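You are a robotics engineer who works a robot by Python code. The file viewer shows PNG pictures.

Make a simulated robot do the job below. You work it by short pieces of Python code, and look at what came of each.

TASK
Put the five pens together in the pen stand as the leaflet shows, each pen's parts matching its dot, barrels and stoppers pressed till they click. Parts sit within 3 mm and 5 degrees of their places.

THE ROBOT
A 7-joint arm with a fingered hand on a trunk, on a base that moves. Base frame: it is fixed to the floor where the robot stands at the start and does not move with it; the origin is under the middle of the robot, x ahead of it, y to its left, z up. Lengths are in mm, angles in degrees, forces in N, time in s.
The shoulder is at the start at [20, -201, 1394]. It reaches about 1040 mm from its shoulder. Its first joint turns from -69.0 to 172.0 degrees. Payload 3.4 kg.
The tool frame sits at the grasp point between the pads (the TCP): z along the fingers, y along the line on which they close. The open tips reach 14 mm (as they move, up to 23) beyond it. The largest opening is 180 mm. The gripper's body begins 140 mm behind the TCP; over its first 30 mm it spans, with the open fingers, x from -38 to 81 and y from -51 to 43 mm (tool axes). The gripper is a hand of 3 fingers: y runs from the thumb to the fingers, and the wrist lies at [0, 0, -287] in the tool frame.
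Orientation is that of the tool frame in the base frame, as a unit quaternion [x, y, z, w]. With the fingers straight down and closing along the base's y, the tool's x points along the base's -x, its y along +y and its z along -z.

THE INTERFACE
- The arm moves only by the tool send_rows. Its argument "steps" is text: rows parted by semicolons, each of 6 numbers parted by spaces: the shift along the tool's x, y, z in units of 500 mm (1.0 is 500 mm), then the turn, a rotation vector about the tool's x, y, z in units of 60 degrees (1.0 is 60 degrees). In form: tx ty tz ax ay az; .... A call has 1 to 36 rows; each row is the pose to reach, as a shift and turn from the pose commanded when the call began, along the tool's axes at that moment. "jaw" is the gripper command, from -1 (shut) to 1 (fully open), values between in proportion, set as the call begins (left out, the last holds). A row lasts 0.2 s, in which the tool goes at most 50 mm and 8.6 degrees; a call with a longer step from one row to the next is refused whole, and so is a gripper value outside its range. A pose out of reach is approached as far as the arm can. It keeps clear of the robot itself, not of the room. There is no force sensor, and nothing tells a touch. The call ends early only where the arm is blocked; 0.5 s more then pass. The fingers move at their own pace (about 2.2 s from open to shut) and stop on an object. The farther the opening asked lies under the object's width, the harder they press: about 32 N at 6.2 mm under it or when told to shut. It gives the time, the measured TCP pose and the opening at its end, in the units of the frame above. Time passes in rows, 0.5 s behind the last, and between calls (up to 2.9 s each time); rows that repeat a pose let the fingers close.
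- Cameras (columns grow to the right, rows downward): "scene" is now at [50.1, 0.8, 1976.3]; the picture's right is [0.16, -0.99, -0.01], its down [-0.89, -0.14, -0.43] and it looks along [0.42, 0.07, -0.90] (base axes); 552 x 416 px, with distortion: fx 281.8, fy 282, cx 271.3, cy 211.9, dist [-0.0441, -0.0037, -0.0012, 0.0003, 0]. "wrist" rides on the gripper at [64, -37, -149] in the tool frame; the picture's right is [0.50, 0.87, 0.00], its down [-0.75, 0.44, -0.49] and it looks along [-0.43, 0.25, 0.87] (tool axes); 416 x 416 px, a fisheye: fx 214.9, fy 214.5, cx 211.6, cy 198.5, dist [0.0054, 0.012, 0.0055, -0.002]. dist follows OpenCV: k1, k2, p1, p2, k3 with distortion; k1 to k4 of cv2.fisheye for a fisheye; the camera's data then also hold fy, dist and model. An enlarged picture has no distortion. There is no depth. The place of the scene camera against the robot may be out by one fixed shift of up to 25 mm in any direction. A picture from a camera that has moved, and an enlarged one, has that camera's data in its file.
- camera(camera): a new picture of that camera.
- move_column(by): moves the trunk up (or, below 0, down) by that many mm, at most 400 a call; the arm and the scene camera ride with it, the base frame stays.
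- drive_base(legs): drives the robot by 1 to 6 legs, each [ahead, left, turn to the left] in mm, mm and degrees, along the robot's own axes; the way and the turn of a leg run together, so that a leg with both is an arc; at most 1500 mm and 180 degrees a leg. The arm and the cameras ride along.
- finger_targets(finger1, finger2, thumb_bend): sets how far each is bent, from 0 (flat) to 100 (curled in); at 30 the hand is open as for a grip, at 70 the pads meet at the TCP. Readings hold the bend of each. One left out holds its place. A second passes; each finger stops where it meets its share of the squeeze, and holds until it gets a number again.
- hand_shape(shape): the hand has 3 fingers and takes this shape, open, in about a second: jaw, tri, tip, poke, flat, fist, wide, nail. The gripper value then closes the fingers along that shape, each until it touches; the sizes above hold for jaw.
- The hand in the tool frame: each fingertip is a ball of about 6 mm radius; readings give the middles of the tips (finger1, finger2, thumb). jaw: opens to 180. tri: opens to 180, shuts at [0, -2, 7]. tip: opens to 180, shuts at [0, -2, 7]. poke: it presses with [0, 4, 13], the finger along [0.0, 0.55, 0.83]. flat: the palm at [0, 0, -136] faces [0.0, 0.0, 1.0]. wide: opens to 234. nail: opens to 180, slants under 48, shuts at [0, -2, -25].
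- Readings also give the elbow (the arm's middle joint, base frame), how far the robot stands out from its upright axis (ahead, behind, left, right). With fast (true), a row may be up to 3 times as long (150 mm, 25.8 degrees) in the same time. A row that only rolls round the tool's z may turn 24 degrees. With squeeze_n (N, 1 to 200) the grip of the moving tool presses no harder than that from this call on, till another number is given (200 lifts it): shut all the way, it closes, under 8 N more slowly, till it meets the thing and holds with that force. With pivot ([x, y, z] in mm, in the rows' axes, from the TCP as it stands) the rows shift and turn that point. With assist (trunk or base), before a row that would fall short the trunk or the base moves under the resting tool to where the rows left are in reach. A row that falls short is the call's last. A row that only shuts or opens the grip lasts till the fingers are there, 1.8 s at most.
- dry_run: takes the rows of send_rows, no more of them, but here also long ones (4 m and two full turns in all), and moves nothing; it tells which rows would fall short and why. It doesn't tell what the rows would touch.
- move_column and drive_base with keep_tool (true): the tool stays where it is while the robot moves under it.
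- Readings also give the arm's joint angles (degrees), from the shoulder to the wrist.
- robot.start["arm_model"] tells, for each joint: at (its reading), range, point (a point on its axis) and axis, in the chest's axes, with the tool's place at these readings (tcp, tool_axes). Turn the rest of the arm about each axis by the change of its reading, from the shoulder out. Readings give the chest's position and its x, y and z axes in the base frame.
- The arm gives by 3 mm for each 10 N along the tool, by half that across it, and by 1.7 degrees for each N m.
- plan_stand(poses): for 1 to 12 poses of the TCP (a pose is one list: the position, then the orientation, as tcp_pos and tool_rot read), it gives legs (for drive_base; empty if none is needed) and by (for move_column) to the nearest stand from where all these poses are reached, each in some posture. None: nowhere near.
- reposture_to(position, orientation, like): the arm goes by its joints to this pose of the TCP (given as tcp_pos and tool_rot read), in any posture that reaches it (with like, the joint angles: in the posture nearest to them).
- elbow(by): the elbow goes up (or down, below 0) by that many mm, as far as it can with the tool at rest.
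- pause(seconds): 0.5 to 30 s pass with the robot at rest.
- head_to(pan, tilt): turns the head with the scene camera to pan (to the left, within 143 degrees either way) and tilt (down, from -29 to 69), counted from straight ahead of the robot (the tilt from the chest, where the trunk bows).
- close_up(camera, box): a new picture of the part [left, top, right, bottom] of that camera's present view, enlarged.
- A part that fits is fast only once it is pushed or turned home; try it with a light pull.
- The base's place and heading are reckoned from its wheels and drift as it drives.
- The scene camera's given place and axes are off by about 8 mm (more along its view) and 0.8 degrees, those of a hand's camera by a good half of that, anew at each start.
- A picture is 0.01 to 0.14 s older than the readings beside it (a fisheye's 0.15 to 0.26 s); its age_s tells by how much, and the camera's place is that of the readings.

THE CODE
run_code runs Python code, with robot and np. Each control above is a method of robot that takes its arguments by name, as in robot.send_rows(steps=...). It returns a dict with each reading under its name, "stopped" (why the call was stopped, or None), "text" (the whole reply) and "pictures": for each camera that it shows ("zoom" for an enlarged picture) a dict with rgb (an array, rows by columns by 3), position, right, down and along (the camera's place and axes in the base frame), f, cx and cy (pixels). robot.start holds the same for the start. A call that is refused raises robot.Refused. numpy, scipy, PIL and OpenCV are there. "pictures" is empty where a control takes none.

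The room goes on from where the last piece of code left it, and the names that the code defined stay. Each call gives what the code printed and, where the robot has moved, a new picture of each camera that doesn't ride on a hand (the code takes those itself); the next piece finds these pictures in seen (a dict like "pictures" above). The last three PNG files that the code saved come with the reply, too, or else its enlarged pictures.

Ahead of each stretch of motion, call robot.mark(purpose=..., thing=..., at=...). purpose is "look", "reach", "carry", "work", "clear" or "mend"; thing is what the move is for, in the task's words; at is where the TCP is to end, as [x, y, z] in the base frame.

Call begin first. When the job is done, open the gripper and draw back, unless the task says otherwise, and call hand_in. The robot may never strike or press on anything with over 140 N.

Request:
begin()

```text
The code runs in /workdir/runs/start0.
t: 0.0
tcp_pos: [438.6, -444.3, 988.4]
tool_rot: [-0.001, 1.0, 0.0, 0.0]
grip_width: 179.9
shape: jaw
bend: [30.0, 30.0, 30.0]
fingertips: [[83.2, 47.9, 6.5], [-83.1, 48.4, 6.8], [0.3, -96.0, 7.4]]
joint angles: [32.4, 77.1, -44.4, 118.3, 74.8, -85.4, -53.1]
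elbow: [97.5, -574.1, 1318.4]
trunk travel left (down, up): [-500.0, 43.0]
robot x, y, heading: [0.3, -2.5, 0.1]
stands out: [533.0, 256.0, 236.0, 658.0]
chest position: [2.1, -9.2, 1393.9]
chest axes: [[1.0, 0.0, -0.0029], [0.0, 1.0, 0.0059], [0.0029, -0.0059, 1.0]]
head pan, tilt: [9.3, 64.5]
at 0 s; pictures: scene
```

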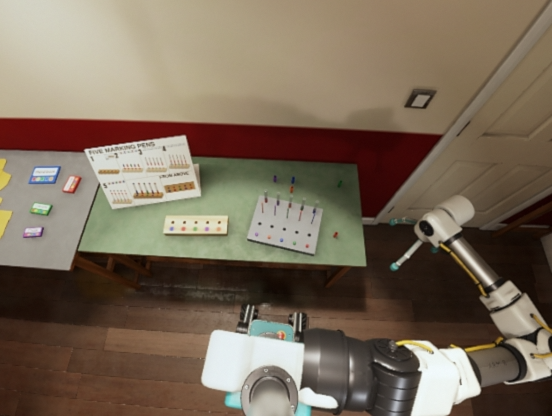

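```python
from PIL import Image
print(robot.start.keys())
print({k:v for k,v in robot.start.items() if k not in('pictures','text')})
p=robot.start['pictures']['scene']; print({k:v for k,v in p.items() if k!='rgb'})
def zoom(cam,box,name):
    r=robot.close_up(camera=cam,box=box)
    z=r['pictures']['zoom']
    Image.fromarray(z['rgb']).save(name)
    return z
zl=zoom('scene',[80,125,210,215],'leaf.png')
zs=zoom('scene',[155,195,240,255],'stand.png')
zt=zoom('scene',[240,165,355,260],'tray.png')
print({k:v for k,v in zl.items() if k!='rgb'}, zl['rgb'].shape)
```

```text
dict_keys(['stopped', 'text', 't', 'tcp_pos', 'tool_rot', 'grip_width', 'shape', 'bend', 'fingertips', 'joint angles', 'elbow', 'trunk travel left (down, up)', 'robot x, y, heading', 'stands out', 'chest position', 'chest axes', 'head pan, tilt', 'pictures', 'arm_model'])
{'stopped': None, 't': 0.0, 'tcp_pos': [438.6, -444.3, 988.4], 'tool_rot': [-0.001, 1.0, 0.0, 0.0], 'grip_width': 179.9, 'shape': 'jaw', 'bend': [30.0, 30.0, 30.0], 'fingertips': [[83.2, 47.9, 6.5], [-83.1, 48.4, 6.8], [0.3, -96.0, 7.4]], 'joint angles': [32.4, 77.1, -44.4, 118.3, 74.8, -85.4, -53.1], 'elbow': [97.5, -574.1, 1318.4], 'trunk travel left (down, up)': [-500.0, 43.0], 'robot x, y, heading': [0.3, -2.5, 0.1], 'stands out': [533.0, 256.0, 236.0, 658.0], 'chest position': [2.1, -9.2, 1393.9], 'chest axes': [[1.0, 0.0, -0.0029], [0.0, 1.0, 0.0059], [0.0029, -0.0059, 1.0]], 'head pan, tilt': [9.3, 64.5], 'arm_model': {'at': [32.4, 77.14, -44.38, 118.27, 74.75, -85.45, -53.07], 'range': [[-66.0, 170.0], [-23.0, 147.0], [-147.0, 147.0], [2.0, 144.0], [-164.0, 164.0], [-115.0, 115.0], [-172.0, 172.0]], 'point': [[17.6, -117.9, 1.3], [17.6, -192.8, 1.7], [31.4, -305.5, -19.3], [94.7, -563.4, -74.4], [203.4, -520.6, -91.9], [435.8, -429.1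, -111.2], [436.0, -429.8, -166.2]], 'axis': [[0.0, -1.0, 0.0059], [-0.8434, -0.0031, -0.5373], [0.1195, -0.976, -0.1819], [0.2155, -0.1534, 0.9644], [0.7969, 0.5983, -0.0829], [0.6011, -0.7991, 0.0112], [0.0039, -0.0111, -0.9999]], 'slides': [False, False, False, False, False, False, False], 'tcp': [436.9, -432.3, -398.4], 'tool_axes': [[-1.0, -0.0005, -0.0039], [-0.0004, 0.9999, -0.0111], [0.0039, -0.0111, -0.9999]]}}
{'position': array([5.0100e+01, 8.0000e-01, 1.9763e+03]), 'right': array([ 0.1615, -0.9869, -0.0061]), 'down': array([-0.8911, -0.1432, -0.4305]), 'along': array([ 0.424 ,  0.0749, -0.9025]), 'f': 281.8, 'cx': 271.3, 'cy': 211.9, 'fy': 282.0, 'dist': array([-0.0441, -0.0037, -0.0012,  0.0003,  0.    ]), 'model': 'radial', 'age_s': 0.074}
{'position': array([5.0100e+01, 8.0000e-01, 1.9763e+03]), 'right': array([ 0.1615, -0.9869, -0.0061]), 'down': array([-0.8911, -0.1432, -0.4305]), 'along': array([ 0.424 ,  0.0749, -0.9025]), 'f': 1151.4, 'cx': 803.1, 'cy': 383.5, 'age_s': 0.074} (417, 552, 3)
at 0 s; pictures: leaf.png, stand.png, tray.png
```

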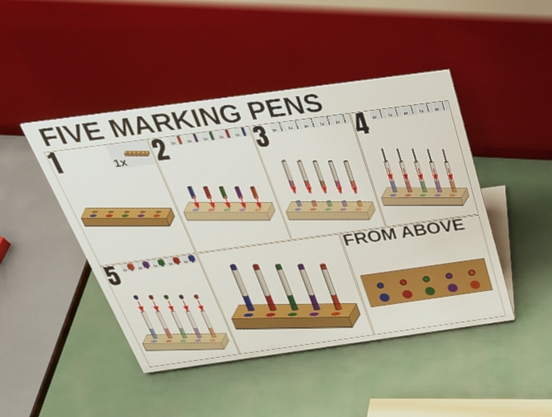

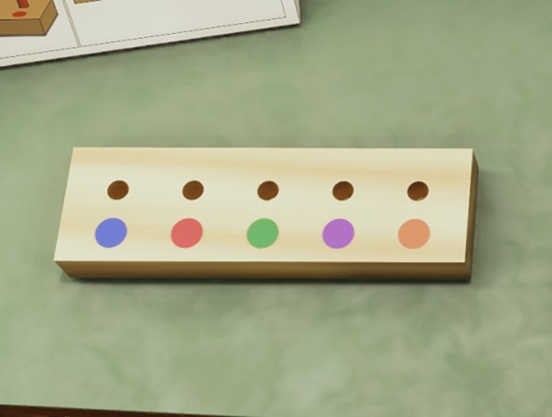

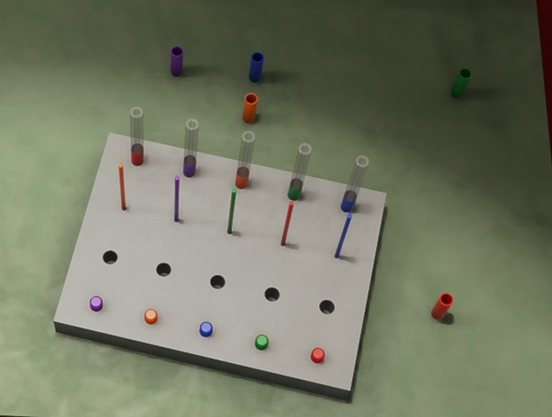

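```python
z1=zoom('scene',[108,138,153,183],'l1.png')
z2=zoom('scene',[148,133,198,178],'l2.png')
z3=zoom('scene',[100,175,165,212],'l3.png')
```

```text
at 0 s; pictures: l1.png, l2.png, l3.png
```

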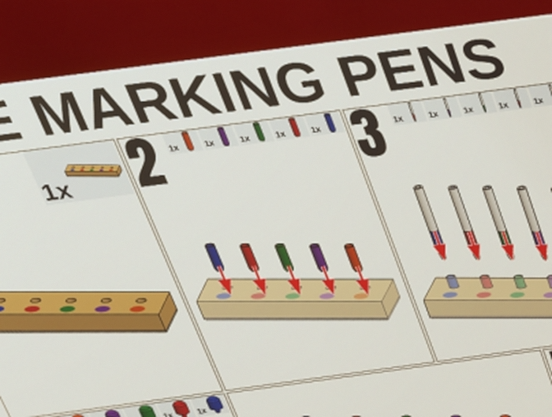

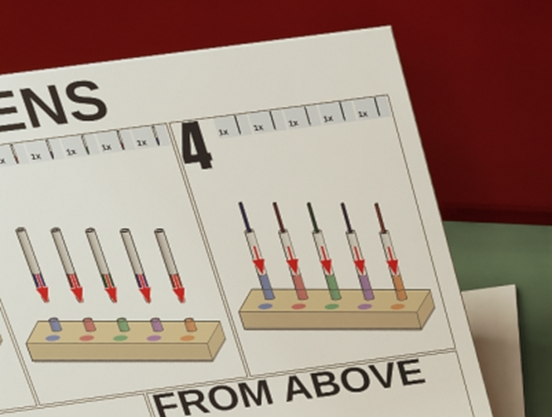

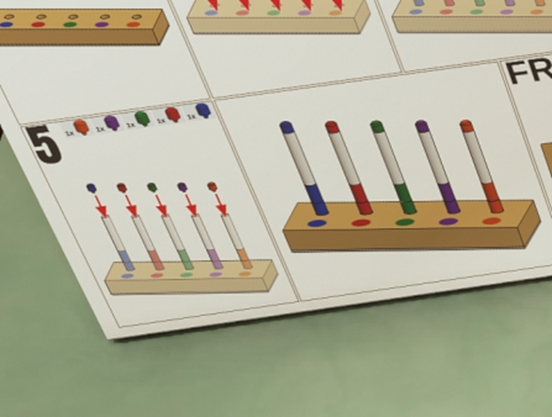

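```python
z1=zoom('scene',[250,185,295,225],'l1.png')
z2=zoom('scene',[285,190,330,230],'l2.png')
z3=zoom('scene',[245,215,325,260],'l3.png')
```

```text
at 0 s; pictures: l1.png, l2.png, l3.png
```

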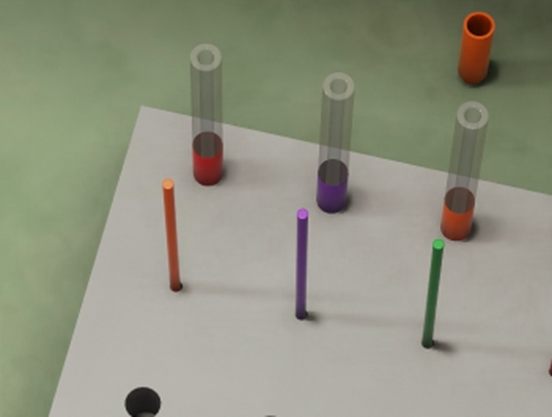

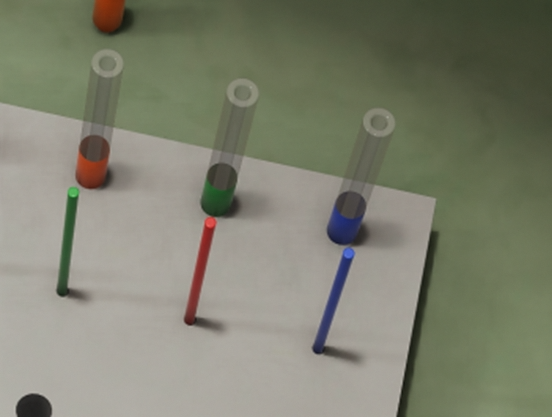

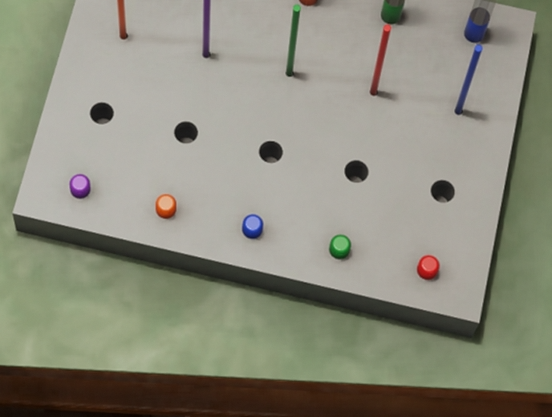

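```python
r=robot.camera(camera='wrist')
w0=r['pictures']['wrist']
print({k:v for k,v in w0.items() if k!='rgb'})
Image.fromarray(w0['rgb']).resize((832,832),Image.LANCZOS).save('w.png')
z1=zoom('scene',[265,168,305,198],'l1.png')
z2=zoom('scene',[148,165,205,205],'l2.png')
```

```text
{'position': array([ 377. , -481.9, 1135.3]), 'right': array([-0.5009,  0.8655,  0.0016]), 'down': array([0.7537, 0.4353, 0.4924]), 'along': array([ 0.4254,  0.2479, -0.8704]), 'f': 214.9, 'cx': 211.6, 'cy': 198.5, 'fy': 214.5, 'dist': array([ 0.0054,  0.012 ,  0.0055, -0.002 ]), 'model': 'fisheye', 'age_s': 0.194}
at 0 s; pictures: w.png, l1.png, l2.png
```

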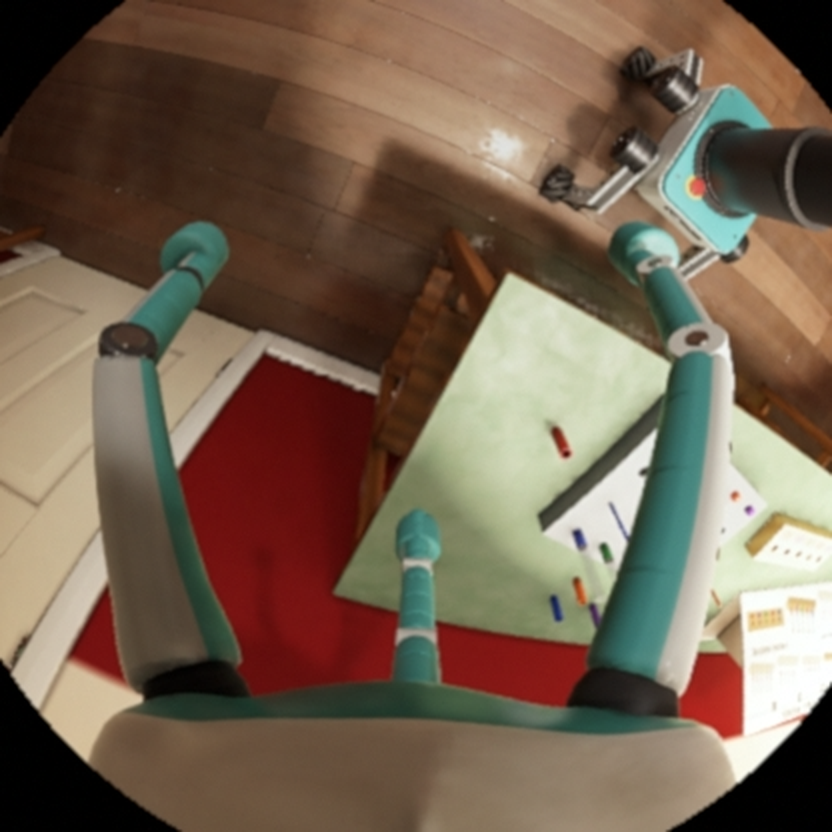

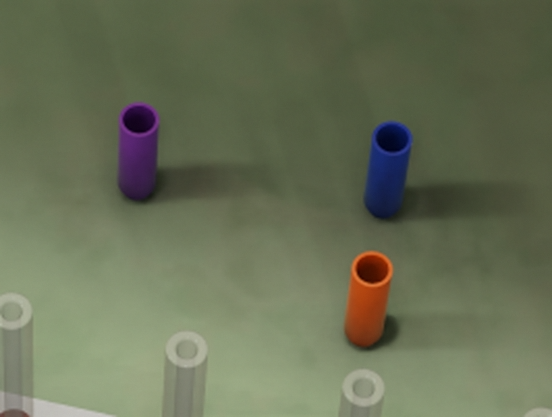

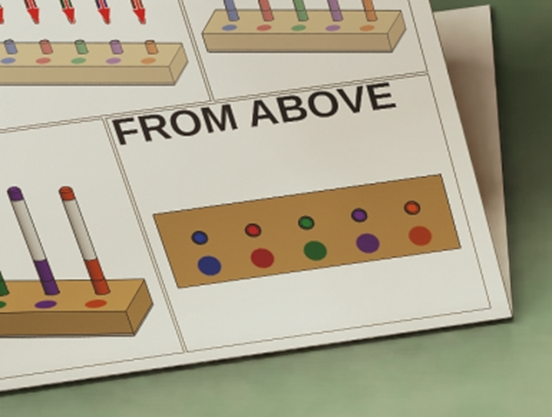

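```python
import cv2, pickle
from scipy.spatial.transform import Rotation as Rot
def ray(p,u,v):
    fy=p.get('fy',p['f'])
    if 'dist' in p and p.get('model')=='fisheye':
        K=np.array([[p['f'],0,p['cx']],[0,fy,p['cy']],[0,0,1.]])
        x,y=(u-p['cx'])/p['f'],(v-p['cy'])/fy
        td=np.hypot(x,y); k=p['dist']; t=td
        for i in range(20):
            t=td/(1+k[0]*t**2+k[1]*t**4+k[2]*t**6+k[3]*t**8)
        d=np.array([np.sin(t)*x/td,np.sin(t)*y/td,np.cos(t)])
    elif 'dist' in p:
        K=np.array([[p['f'],0,p['cx']],[0,fy,p['cy']],[0,0,1.]])
        x,y=cv2.undistortPoints(np.array([[[u,v]]],float),K,np.array(p['dist']))[0,0]
        d=np.array([x,y,1.])
    else:
        d=np.array([(u-p['cx'])/p['f'],(v-p['cy'])/fy,1.])
    d=d[0]*p['right']+d[1]*p['down']+d[2]*p['along']
    return np.array(p['position'],float),d/np.linalg.norm(d)
def tri(rays):
    A=np.zeros((3,3));b=np.zeros(3)
    for o,d in rays:
        M=np.eye(3)-np.outer(d,d);A+=M;b+=M@o
    X=np.linalg.solve(A,b)
    return X,[float(np.linalg.norm(np.cross(X-o,d))) for o,d in rays]
def onz(p,u,v,z):
    o,d=ray(p,u,v); return o+d*(z-o[2])/d[2]
np.set_printoptions(precision=2,suppress=True,linewidth=160)
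za=zoom('wrist',[250,190,330,270],'l1.png')
zb=zoom('wrist',[255,245,335,325],'l2.png')
zc=zoom('wrist',[345,225,415,295],'l3.png')
for z in (za,zb,zc): print({k:v for k,v in z.items() if k!='rgb'}, z['rgb'].shape)
s0=robot.start['pictures']['scene']
for a,b in [((366,265.5),(510/2,272/2)),((356.5,163.5),(333/2,594/2)),((335,237),(557/2,430/2))]:
    print(tri([ray(s0,*a),ray(w0,*b)]))
```

```text
{'position': array([ 377. , -481.9, 1135.3]), 'right': array([-0.5 ,  0.87,  0.  ]), 'down': array([0.75, 0.44, 0.49]), 'along': array([ 0.43,  0.25, -0.87]), 'f': 908.1, 'cx': -164.1, 'cy': 52.5, 'age_s': 0.194} (416, 416, 3)
{'position': array([ 377. , -481.9, 1135.3]), 'right': array([-0.5 ,  0.87,  0.  ]), 'down': array([0.75, 0.44, 0.49]), 'along': array([ 0.43,  0.25, -0.87]), 'f': 775.1, 'cx': -159.7, 'cy': -173.4, 'age_s': 0.194} (416, 416, 3)
{'position': array([ 377. , -481.9, 1135.3]), 'right': array([-0.5 ,  0.87,  0.  ]), 'down': array([0.75, 0.44, 0.49]), 'along': array([ 0.43,  0.25, -0.87]), 'f': 540.1, 'cx': -386.6, 'cy': -21.5, 'age_s': 0.194} (416, 416, 3)
(array([ 423.64, -361.56,  740.45]), [12.292253139743506, 12.292253139743378])
(array([1000.56, -301.86,  713.85]), [2.460330719017799, 2.460330719017979])
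(array([ 541.33, -211.08,  738.05]), [8.739200564678784, 8.739200564678827])
at 0 s; pictures: l1.png, l2.png, l3.png
```

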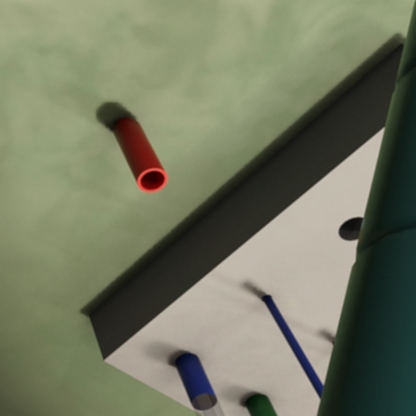

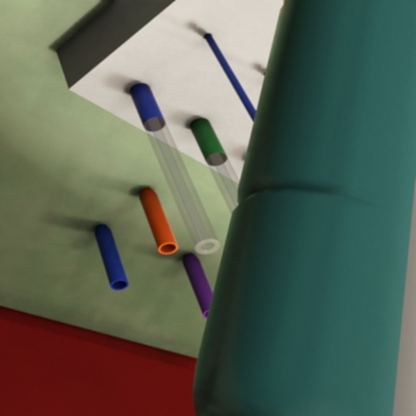

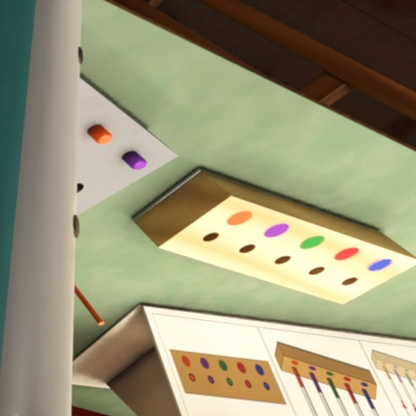

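```python
corr={
 'redcap_top':[(zt,446,299),(za,152,179)],
 'bluecap_top':[(zt,257,57),(zb,120,285)],
 'orcap_top':[(zt,250.5,98.5),(zb,168.5,247.5)],
 'bluebar_top':[(zt,362.5,161),(zb,207,246)],
 'tray_br':[(zt,386,193),(za,104.5,358)],
 'tray_fl':[(zt,54.5,322),(zc,178,155.5)],
 'hole_tr':[(zt,326.5,307),(za,352,228)],
 'blueref_bot':[(zt,337.5,257),(za,267,297)],
 'h_or':[(zs,418,190.5),(zc,211,237)],
 'h_pu':[(zs,343,190.5),(zc,247,248.5)],
 'h_gr':[(zs,268,190.5),(zc,282.5,260)],
 'h_re':[(zs,193,190),(zc,316.5,270.7)],
 'h_bl':[(zs,118,190),(zc,349.5,281.3)],
 'st_pu':[(zt,96,301.5),(zc,141,163)],
 'st_or':[(zt,151,314),(zc,105,137)],
}
for k,v in corr.items():
    X,res=tri([ray(*o) for o in v]); print(k,X,np.round(res[0],1))
for nm,uv in dict(purcap=(177,51),grcap=(465,73)).items(): print(nm,onz(zt,*uv,775))
for uv in [(366,265.5),(356.5,163.5),(80,249),(115,150)]: print(onz(s0,*uv,730))
```

```text
redcap_top [ 544.34 -208.82  779.54] 8.5
bluecap_top [809.47  23.41 779.25] 5.4
orcap_top [753.13  23.47 779.36] 6.1
bluebar_top [639.79 -98.37 878.33] 6.7
tray_br [ 665.47 -137.82  764.57] 7.5
tray_fl [459.71 186.81 772.52] 6.3
hole_tr [520.76 -88.99 769.06] 7.8
blueref_bot [579.27 -93.89 769.31] 7.4
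h_or [516.25 330.92 773.82] 6.4
h_pu [508.19 384.81 773.29] 6.0
h_gr [499.89 438.57 773.4 ] 5.7
h_re [491.81 492.61 773.06] 5.6
h_bl [483.58 546.59 772.88] 5.3
st_pu [482.68 147.14 783.62] 8.3
st_or [478.25  88.78 783.18] 8.4
purcap [811.85 113.58 775.  ]
grcap [ 834.35 -214.34  775.  ]
[ 438.89 -360.93  730.  ]
[ 990.81 -299.78  730.  ]
[298.99 967.53 730.  ]
[ 874.67 1030.35  730.  ]
at 0 s; pictures: none, as the robot has not moved
```

```python
def Rdown(yaw):
    # yaw 0: tool x=-X, y=+Y, z=-Z ; yaw about base z
    return Rot.from_euler('z',yaw,degrees=True)*Rot.from_quat([0,1,0,0])
pts=[(834,-214,775),(812,114,775),(809,23,775),(544,-209,775),(484,547,790),(484,547,1020),(516,331,1020),(640,-98,1000),(483,147,780),(470,-90,780),(834,-214,860)]
for yaw in (-30,0,30,60,90):
    q=list(Rdown(yaw).as_quat())
    r=robot.plan_stand(poses=[list(map(float,p))+q for p in pts])
    print(yaw,r['text'])
zz=zoom('scene',[190,250,370,400],'l1.png')
zz2=zoom('wrist',[170,10,416,200],'l2.png')
```

```text
-30 legs: [[225.0, 225.0, 0.0]]
by: -200.0
0 legs: [[225.0, 225.0, 0.0]]
by: -200.0
30 legs: [[225.0, 225.0, 0.0]]
by: -200.0
60 legs: [[225.0, 225.0, 0.0]]
by: -200.0
90 legs: [[225.0, 225.0, 0.0]]
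by: -200.0
at 0 s; pictures: scene, l1.png, l2.png
```

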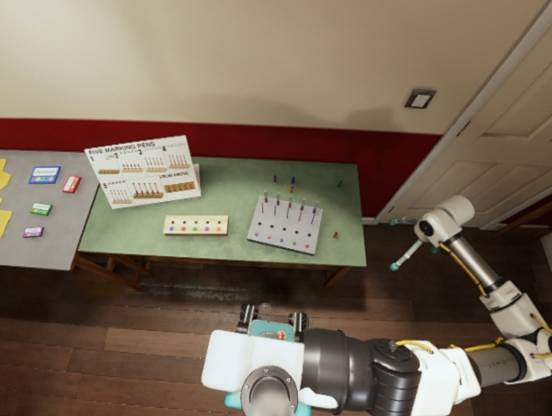

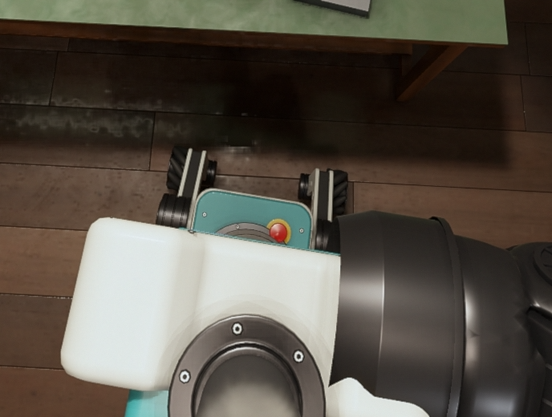

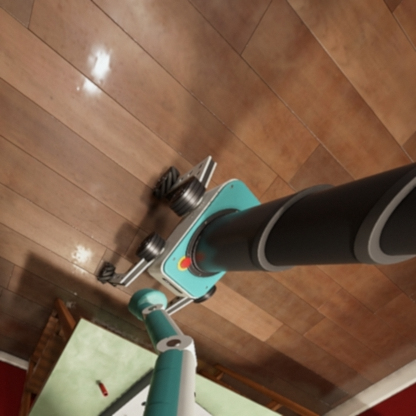

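```python
zz=zoom('wrist',[160,100,290,280],'l1.png')
zz2=zoom('scene',[60,235,220,310],'l2.png')
zz3=zoom('wrist',[330,170,416,260],'l3.png')
for uv in [(112,208),(201,195),(199,164)]: print('leaflet foot',onz(s0,*uv,735))
for uv in [(250,304),(300,313),(330,287),(138,288)]: print('floor',onz(s0,*uv,30))
```

```text
leaflet foot [527.41 895.14 735.  ]
leaflet foot [670.06 469.5  735.  ]
leaflet foot [851.46 531.11 735.  ]
floor [271.74 192.73  30.  ]
floor [ 268.24 -142.63   30.  ]
floor [ 468.41 -324.21   30.  ]
floor [245.25 975.34  30.  ]
at 0 s; pictures: l1.png, l2.png, l3.png
```

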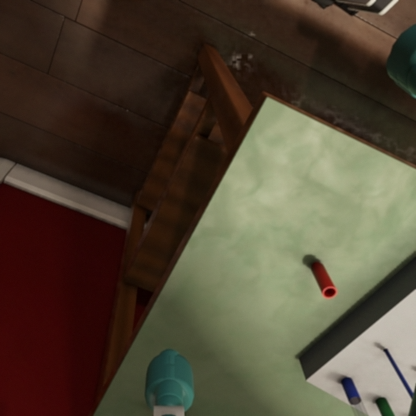

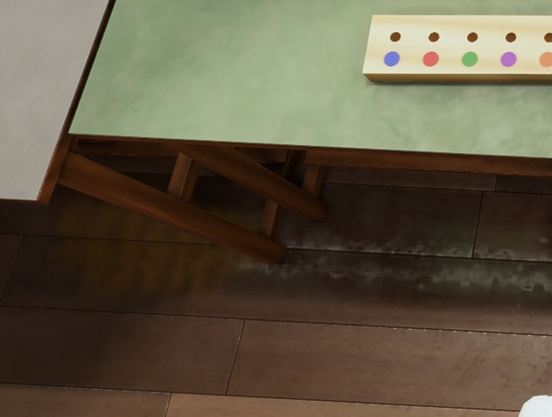

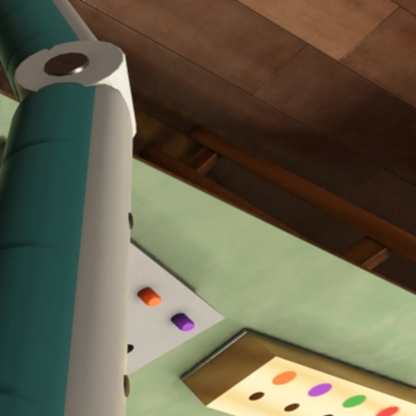

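```python
robot.mark(purpose='reach',thing='pen parts and pen stand (working stand of the base)',at=[609,-209,988])
r=robot.drive_base(legs=[[170,235,0]])
print(r['text'])
r=robot.move_column(by=-190,keep_tool=True)
print(r['text'])
r=robot.head_to(pan=-5,tilt=67)
print(r['text'])
last=r
```

```text
t: 2.6
tcp_pos: [607.0, -209.0, 988.4]
tool_rot: [-0.002, 1.0, 0.001, -0.001]
grip_width: 179.9
shape: jaw
bend: [30.0, 30.0, 30.0]
fingertips: [[83.2, 47.9, 6.5], [-83.1, 48.4, 6.8], [0.3, -96.0, 7.4]]
joint angles: [32.4, 77.1, -44.4, 118.3, 74.8, -85.5, -53.1]
elbow: [264.3, -339.1, 1315.1]
trunk travel left (down, up): [-500.0, 43.0]
robot x, y, heading: [171.1, 235.8, -0.1]
stands out: [533.0, 270.0, 254.0, 658.0]
chest position: [169.9, 225.7, 1393.6]
chest axes: [[1.0, 0.0, -0.0029], [0.0, 1.0, 0.0058], [0.0029, -0.0058, 1.0]]
head pan, tilt: [9.3, 64.5]
t: 6.0
tcp_pos: [607.3, -210.8, 988.6]
tool_rot: [-0.001, 1.0, 0.001, 0.0]
grip_width: 179.9
shape: jaw
bend: [30.0, 30.0, 30.0]
fingertips: [[83.2, 47.9, 6.5], [-83.1, 48.4, 6.8], [0.3, -96.0, 7.4]]
joint angles: [52.4, 81.0, -32.3, 123.4, 94.1, -107.3, -50.1]
elbow: [281.5, -347.5, 1173.8]
trunk travel left (down, up): [-310.0, 233.0]
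robot x, y, heading: [171.1, 235.4, -0.1]
stands out: [533.0, 270.0, 254.0, 663.0]
chest position: [190.3, 224.7, 1204.1]
chest axes: [[0.9978, 0.0003, -0.0665], [0.0001, 1.0, 0.006], [0.0665, -0.006, 0.9978]]
head pan, tilt: [9.3, 64.5]
t: 7.2
tcp_pos: [607.0, -210.7, 988.1]
tool_rot: [-0.001, 1.0, 0.001, -0.001]
grip_width: 179.9
shape: jaw
bend: [30.0, 30.0, 30.0]
fingertips: [[83.2, 47.9, 6.5], [-83.1, 48.4, 6.8], [0.3, -96.0, 7.4]]
joint angles: [52.3, 81.0, -32.3, 123.4, 94.0, -107.3, -50.1]
elbow: [282.1, -345.8, 1175.2]
trunk travel left (down, up): [-310.0, 233.0]
robot x, y, heading: [171.1, 235.4, -0.1]
stands out: [533.0, 270.0, 255.0, 663.0]
chest position: [189.9, 224.9, 1204.2]
chest axes: [[0.9978, 0.0003, -0.0661], [0.0001, 1.0, 0.0059], [0.0661, -0.0059, 0.9978]]
head pan, tilt: [-5.0, 67.1]
at 7 s; pictures: scene
```

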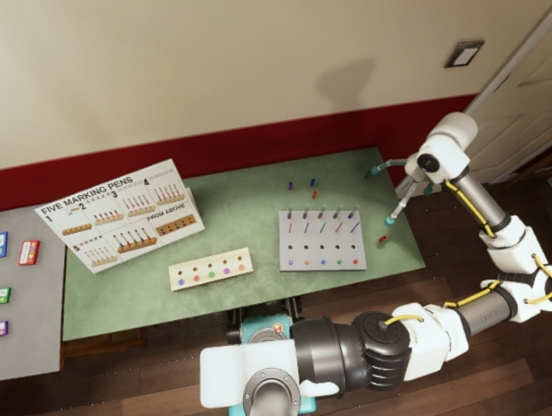

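```python
PICS={}
def state(r):
    return dict(p=np.array(r['tcp_pos'],float),q=np.array(r['tool_rot'],float),tips=np.array(r['fingertips']),t=r['t'])
def snap(cam,name,box=None,save=True):
    r=robot.camera(camera=cam) if box is None else robot.close_up(camera=cam,box=[float(b) for b in box])
    p=dict(r['pictures'][cam if box is None else 'zoom']); p['cam']=cam
    p['keys']=[k for k in r.keys()]
    PICS[name]=p
    if save:
        im=Image.fromarray(p['rgb'])
        if im.size[0]<500: im=im.resize((im.size[0]*2,im.size[1]*2),Image.BICUBIC)
        im.save(name+'.png')
    return p
w1=snap('wrist','w1'); print(w1['keys']); print({k:v for k,v in w1.items() if k!='rgb'})
s1a=snap('scene','s1a',[275,200,375,275])
s1b=snap('scene','s1b',[163,232,259,304])
print({k:v for k,v in s1a.items() if k!='rgb'})
```

```text
['stopped', 'text', 'taken', 'pictures']
{'position': array([ 543.4, -248.5, 1136. ]), 'right': array([-0.5 ,  0.87,  0.  ]), 'down': array([0.75, 0.43, 0.49]), 'along': array([ 0.42,  0.25, -0.87]), 'f': 214.9, 'cx': 211.6, 'cy': 198.5, 'fy': 214.5, 'dist': array([ 0.01,  0.01,  0.01, -0.  ]), 'model': 'fisheye', 'age_s': 0.205, 'cam': 'wrist', 'keys': ['stopped', 'text', 'taken', 'pictures']}
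{'position': array([ 269.6,  216.1, 1782.7]), 'right': array([-0.09, -1.  , -0.01]), 'down': array([-0.92,  0.08, -0.39]), 'along': array([ 0.39, -0.03, -0.92]), 'f': 1542.1, 'cx': -20.4, 'cy': 67.1, 'age_s': 0.085, 'cam': 'scene', 'keys': ['stopped', 'text', '5.47 times; it has an f, cx and cy of its own', 'pictures']}
at 7 s; pictures: w1.png, s1a.png, s1b.png
```

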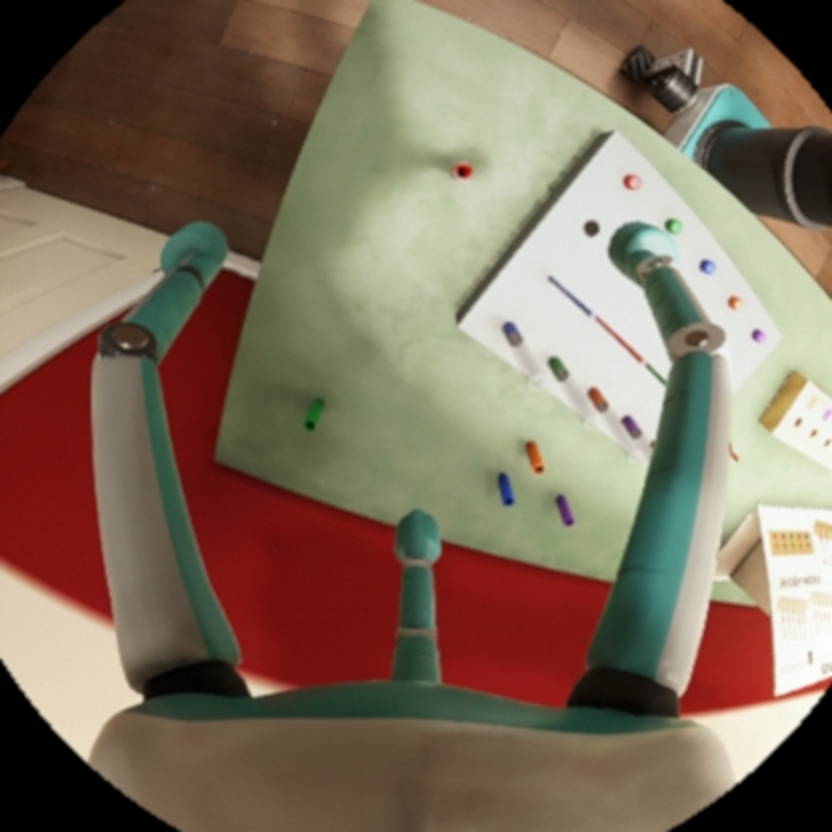

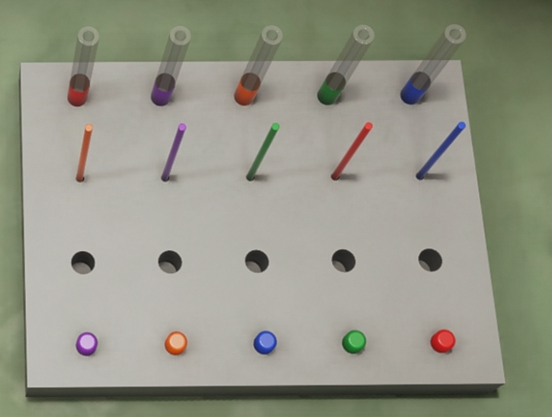

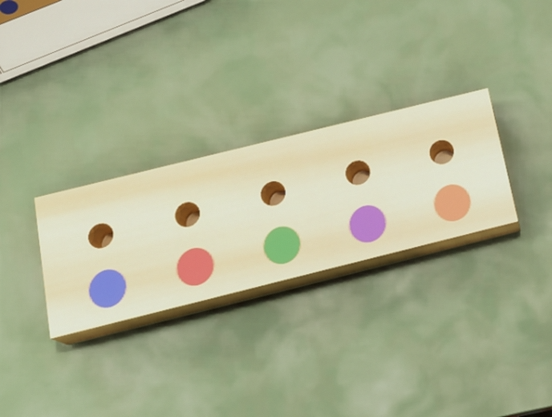

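```python
np.set_printoptions(precision=3,suppress=True,linewidth=160)
from scipy.optimize import least_squares, minimize
from scipy.ndimage import map_coordinates, gaussian_filter
def camR(p):
    M=np.array([p['right'],p['down'],p['along']],float).T
    U,_,Vt=np.linalg.svd(M); return U@Vt
def projc(p,Xc):
    Xc=np.atleast_2d(Xc); fy=p.get('fy',p['f'])
    if p.get('model')=='fisheye':
        rr=np.hypot(Xc[:,0],Xc[:,1]); t=np.arctan2(rr,Xc[:,2]); k=p['dist']
        td=t*(1+k[0]*t**2+k[1]*t**4+k[2]*t**6+k[3]*t**8)
        x=Xc[:,0]/rr*td;y=Xc[:,1]/rr*td
    else:
        x=Xc[:,0]/Xc[:,2];y=Xc[:,1]/Xc[:,2]
        if 'dist' in p:
            k1,k2,p1,p2,k3=p['dist'];r2=x*x+y*y;g=1+k1*r2+k2*r2**2+k3*r2**3
            x,y=x*g+2*p1*x*y+p2*(r2+2*x*x),y*g+p1*(r2+2*y*y)+2*p2*x*y
    return np.c_[p['f']*x+p['cx'],fy*y+p['cy']]
def proj(p,X):
    return projc(p,(np.atleast_2d(X)-p['position'])@camR(p))
for w,s in ((w0,robot.start),(w1,last)):
    Rt=Rot.from_quat(s['tool_rot']).as_matrix()
    print(Rt.T@(w['position']-np.array(s['tcp_pos'])), Rot.from_matrix(Rt.T@camR(w)).as_rotvec(degrees=True))
    print(Rt.T@camR(w))
print(w1['right'],w1['down'],w1['along'])
a=snap('wrist','w1a',[196,50,266,120])
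b=snap('wrist','w1b',[232,205,302,275])
c=snap('wrist','w1c',[122,172,192,242])
```

```text
[  61.675  -37.477 -146.9  ] [-26.772 -15.363  58.695]
[[ 0.499 -0.755 -0.426]
 [ 0.866  0.434  0.247]
 [-0.002 -0.492  0.87 ]]
[  63.971  -37.377 -147.848] [-26.755 -15.42   58.665]
[[ 0.499 -0.754 -0.427]
 [ 0.866  0.434  0.246]
 [-0.001 -0.493  0.87 ]]
[-0.501  0.865  0.003] [0.754 0.435 0.492] [ 0.424  0.249 -0.871]
at 7 s; pictures: w1a.png, w1b.png, w1c.png
```

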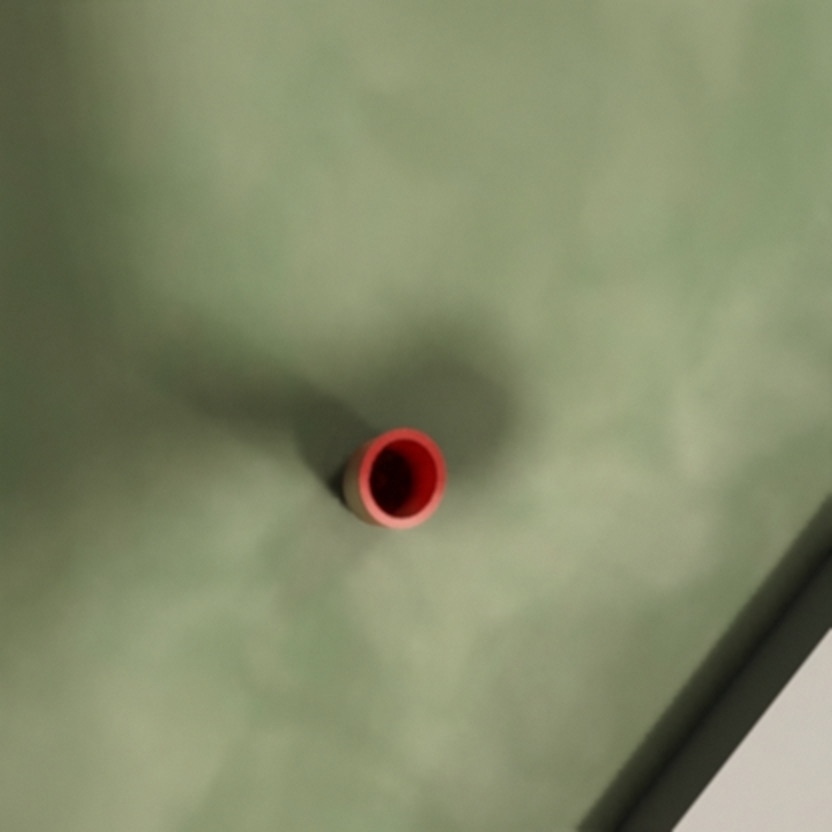

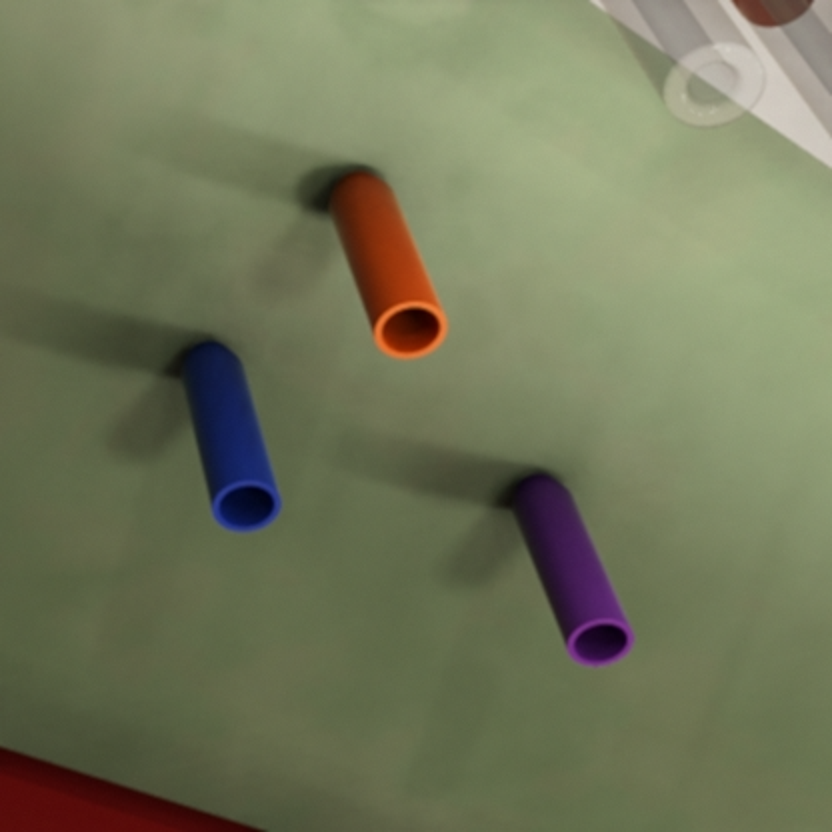

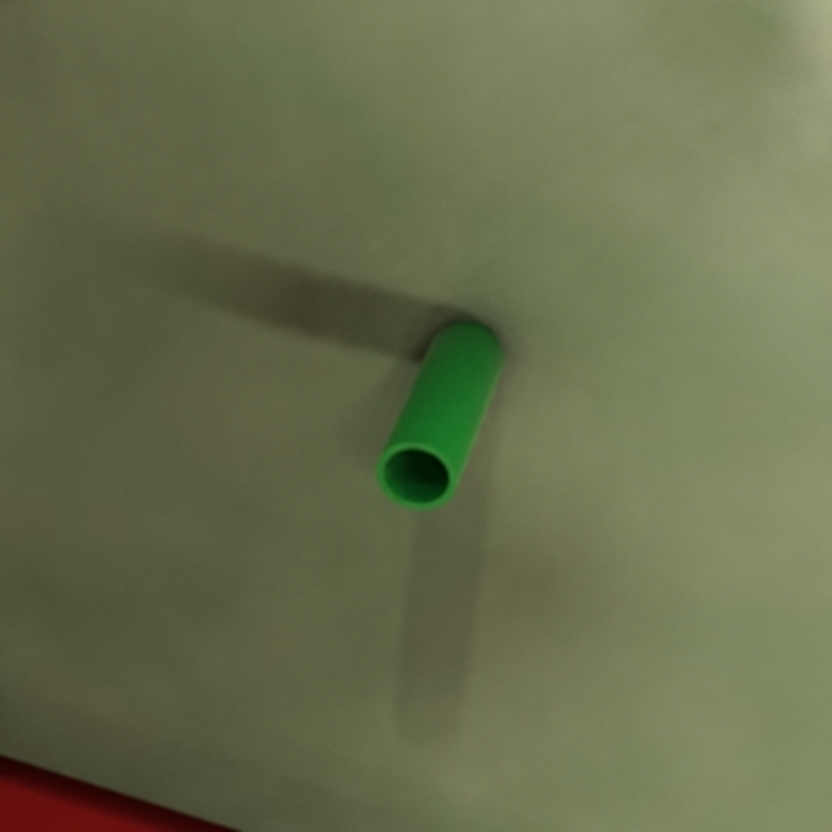

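```python
from scipy.signal import fftconvolve
from PIL import ImageDraw
def ortho(p,X0,half=16,res=0.1):
    n=int(round(half/res)); g=np.arange(-n,n+1)*res
    # picture: up = +X, left = +Y
    dx,dy=np.meshgrid(-g,-g,indexing='ij')
    X=np.stack([X0[0]+dx,X0[1]+dy,np.full_like(dx,X0[2])],-1).reshape(-1,3)
    uv=proj(p,X).reshape(2*n+1,2*n+1,2).astype(np.float32)
    im=cv2.remap(p['rgb'],uv[...,0],uv[...,1],cv2.INTER_CUBIC,borderMode=cv2.BORDER_REPLICATE)
    return im,n
TILES=[]
def fitcircle(p,X0,radii,search=6,res=0.1,sig=None,tol=0.6,label='',scales=(0.94,0.97,1,1.03,1.06),arc=None,show=True):
    X0=np.array(X0,float); half=max(radii)*1.1+search+2
    im,n=ortho(p,X0,half,res)
    pix=np.linalg.norm(X0-p['position'])/p['f']
    if sig is None: sig=max(0.6*pix/res,1.0)
    f=np.sqrt(im.astype(float)+8)
    gy=np.stack([gaussian_filter(f[...,c],sig,order=(1,0)) for c in range(3)],-1)
    gx=np.stack([gaussian_filter(f[...,c],sig,order=(0,1)) for c in range(3)],-1)
    Jxx=(gx*gx).sum(-1);Jyy=(gy*gy).sum(-1);Jxy=(gx*gy).sum(-1)
    mag=(Jxx+Jyy)**0.75+1e-9   # leaves |g|^0.5
    ang=np.linspace(0,2*np.pi,120,endpoint=False)
    if arc is not None:   # base azimuths (deg) from,to
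        az=np.radians(np.linspace(arc[0],arc[1],120)); ang=np.arctan2(-np.cos(az),-np.sin(az))
    best=(-1,)
    for s in scales:
        m=int(max(radii)*s/res)+2; K=np.zeros((3,2*m+1,2*m+1))
        for r_ in radii:
            for a in ang:
                i=int(round(m+r_*s/res*np.sin(a)));j=int(round(m+r_*s/res*np.cos(a)))
                K[:,i,j]+=[np.cos(a)**2,np.sin(a)**2,2*np.sin(a)*np.cos(a)]
        S=sum(fftconvolve(J/mag,k[::-1,::-1],'same') for J,k in zip((Jxx,Jyy,Jxy),K))
        k=int(search/res); sub=S[n-k:n+k+1,n-k:n+k+1]
        i,j=np.unravel_index(sub.argmax(),sub.shape)
        if sub.max()>best[0]: best=(sub.max(),n-k+i,n-k+j,s)
    _,ci,cj,s=best; rs=np.array(radii)*s/res
    for it in range(3):
        P=[]
        t=np.arange(-tol/res,tol/res+.01,0.25)
        for k,r_ in enumerate(rs):
            ii=ci+np.outer(np.sin(ang),r_+t);jj=cj+np.outer(np.cos(ang),r_+t)
            G=sum((map_coordinates(gx[...,c],[ii,jj],order=1)*np.cos(ang)[:,None]+map_coordinates(gy[...,c],[ii,jj],order=1)*np.sin(ang)[:,None])**2 for c in range(3))
            b=G.argmax(1)
            for a in range(len(ang)):
                if 0<b[a]<len(t)-1: P.append((ii[a,b[a]],jj[a,b[a]],k))
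        P=np.array(P); kk=P[:,2].astype(int)
        sol=least_squares(lambda x:np.hypot(P[:,0]-x[0],P[:,1]-x[1])-x[2:][kk],np.r_[ci,cj,rs],loss='cauchy',f_scale=0.1/res)
        ci,cj=sol.x[:2];rs=sol.x[2:]
    X=X0+[-(ci-n)*res,-(cj-n)*res,0]
    rms=np.median(np.abs(sol.fun))*res
    if show:
        T=276; k=T/(2*n+1); t=Image.fromarray(im).resize((T,T),Image.BICUBIC); d=ImageDraw.Draw(t)
        for r_ in rs:
            for a in ang[::5]:
                x,y=(cj+.5+r_*np.cos(a))*k,(ci+.5+r_*np.sin(a))*k; d.point((x,y),fill=(255,255,0)); d.point((x+1,y),fill=(0,255,255))
        d.point(((cj+.5)*k,(ci+.5)*k),fill=(255,255,0)); d.text((2,2),label,fill=(255,255,255)); TILES.append(t)
    return dict(X=X,r=rs*res,rms=rms,n=len(P))
def tiles(name='tiles.png',cols=5):
    global TILES
    if not TILES: return
    n=len(TILES); c=min(cols,n); rr=(n+c-1)//c; T=TILES[0].size[0]
    im=Image.new('RGB',(c*T,rr*T))
    for i,t in enumerate(TILES): im.paste(t,((i%c)*T,(i//c)*T))
    im.save(name); TILES.clear()
OBS=[]  # station, point name, unit ray in camera axes, angular radii
STA={}
def addobs(st,name,p,X,r=None):
    STA[st]=dict(cam=p['cam'],pos=np.array(p['position'],float),R=camR(p))
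    d=camR(p).T@(X-p['position']); L=np.linalg.norm(d)
    OBS[:]=[o for o in OBS if not(o['st']==st and o['name']==name)]
    OBS.append(dict(st=st,name=name,d=d/L,r=None if r is None else np.array(r)/L))
for nm,p,uv in [('cap_red',a,(401/2,478/2)),('cap_orange',b,(410/2,329/2)),('cap_blue',b,(246/2,505/2)),('cap_purple',b,(599/2,642/2)),('cap_green',c,(417/2,474/2))]:
    f=fitcircle(p,onz(p,*uv,779),[5.3,6.8],search=2,label=nm,tol=0.5); print(nm,f); addobs('w1',nm,p,f['X'],f['r'])
s1c=snap('scene','s1c',[270,150,362,219],save=True)
s1d=snap('scene','s1d',[330,165,430,255],save=True)
tiles()
```

```text
cap_red {'X': array([ 523.471, -221.69 ,  779.   ]), 'r': array([5.744, 7.418]), 'rms': np.float64(0.04932710572417492), 'n': 240}
cap_orange {'X': array([733.15 ,   9.562, 779.   ]), 'r': array([5.728, 7.478]), 'rms': np.float64(0.02572899602587917), 'n': 236}
cap_blue {'X': array([789.018,   8.819, 779.   ]), 'r': array([5.716, 7.318]), 'rms': np.float64(0.05216897337006757), 'n': 234}
cap_purple {'X': array([782.881, 101.583, 779.   ]), 'r': array([5.672, 7.371]), 'rms': np.float64(0.07453575074745018), 'n': 217}
cap_green {'X': array([ 804.014, -229.258,  779.   ]), 'r': array([5.812, 7.304]), 'rms': np.float64(0.025678920682971552), 'n': 233}
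at 7 s; pictures: s1c.png, s1d.png, tiles.png
```

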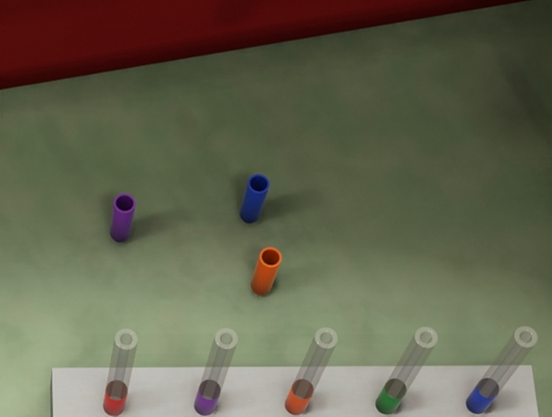

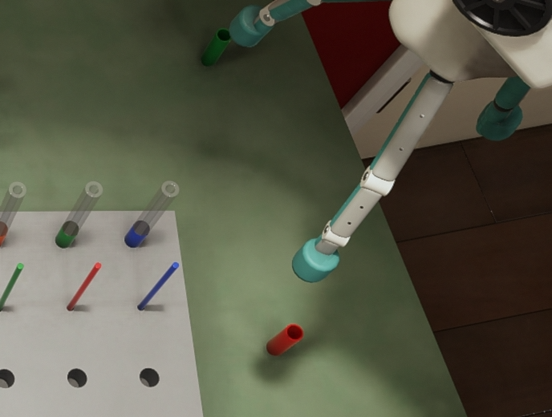

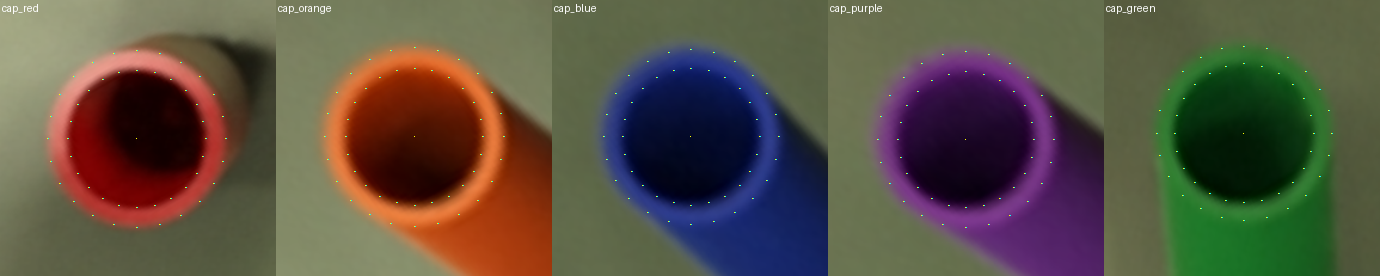

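```python
COL=['blue','red','green','purple','orange']
def fo(st,nm,p,X0,radii,**k):
    f=fitcircle(p,X0,radii,label=st+' '+nm,**k); addobs(st,nm,p,f['X'],f['r'])
    print(st,nm,f['X'],f['r'],round(float(f['rms']),3),f['n']); return f
for nm,p,uv in [('cap_red',s1d,(294,331.5)),('cap_orange',s1c,(270,257)),('cap_blue',s1c,(259,183)),('cap_purple',s1c,(124,203)),('cap_green',s1d,(224,35))]:
    fo('s1',nm,p,onz(p,*uv,779),[5.7,7.4],search=2)
for i,uv in enumerate([(430,260),(343.5,261),(257,261),(170,261.5),(83,262)]):
    fo('s1','th%d'%i,s1a,onz(s1a,*uv,770),[7.8],search=2)
for c_,uv in zip(COL,[(101,236),(187.5,214.5),(273,193),(357.5,172.5),(441.5,152)]):
    fo('s1','hole_'+c_,s1b,onz(s1b,*uv,773),[7.8],search=2)
for c_,uv in zip(COL,[(107,288),(195,266),(281.5,245),(367.5,224),(452,203)]):
    fo('s1','dot_'+c_,s1b,onz(s1b,*uv,773),[11.5],search=2)
for c_,uv in zip(['red','purple','orange','green','blue'],[(126,338),(226,338),(326,337.5),(426,337),(525.5,336.5)]):
    fo('s1','bar_'+c_,s1c,onz(s1c,*uv,878),[3.1,6.2],search=2)
tiles()
d=snap('wrist','w1d',[280,70,350,140])
e=snap('wrist','w1e',[245,150,315,220])
```

```text
s1 cap_red [ 550.815 -227.915  779.   ] [6.005 6.956] 0.067 120
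s1 cap_orange [757.873   3.434 779.   ] [5.738 7.541] 0.05 240
s1 cap_blue [813.893   3.251 779.   ] [5.746 7.562] 0.027 181
s1 cap_purple [807.151  95.649 779.   ] [5.709 7.567] 0.049 224
s1 cap_green [ 830.221 -232.554  779.   ] [5.709 7.585] 0.051 142
s1 th0 [ 526.058 -105.821  770.   ] [7.822] 0.028 120
s1 th1 [530.786 -47.524 770.   ] [7.838] 0.026 120
s1 th2 [535.501  10.86  770.   ] [7.853] 0.027 120
s1 th3 [540.255  69.365 770.   ] [7.878] 0.048 120
s1 th4 [544.998 127.941 770.   ] [7.901] 0.027 120
s1 hole_blue [484.973 532.53  773.   ] [7.652] 0.049 120
s1 hole_red [493.626 478.308 773.   ] [7.656] 0.048 120
s1 hole_green [502.258 424.247 773.   ] [7.647] 0.049 120
s1 hole_purple [510.802 370.255 773.   ] [7.675] 0.047 120
s1 hole_orange [519.428 316.294 773.   ] [7.672] 0.049 120
s1 dot_blue [451.827 527.046 773.   ] [11.414] 0.087 120
s1 dot_red [460.476 472.853 773.   ] [11.478] 0.074 120
s1 dot_green [469.096 418.783 773.   ] [11.462] 0.094 120
s1 dot_purple [477.714 364.834 773.   ] [11.472] 0.077 120
s1 dot_orange [486.3   310.981 773.   ] [11.532] 0.072 120
s1 bar_red [664.008 116.909 878.   ] [3.759 6.762] 0.052 240
s1 bar_purple [659.042  58.2   878.   ] [3.733 6.746] 0.047 240
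s1 bar_orange [654.188  -0.375 878.   ] [3.746 6.735] 0.052 240
s1 bar_green [649.308 -58.895 878.   ] [3.765 6.749] 0.075 240
s1 bar_blue [ 644.424 -117.251  878.   ] [3.717 6.777] 0.074 240
at 7 s; pictures: tiles.png, w1d.png, w1e.png
```

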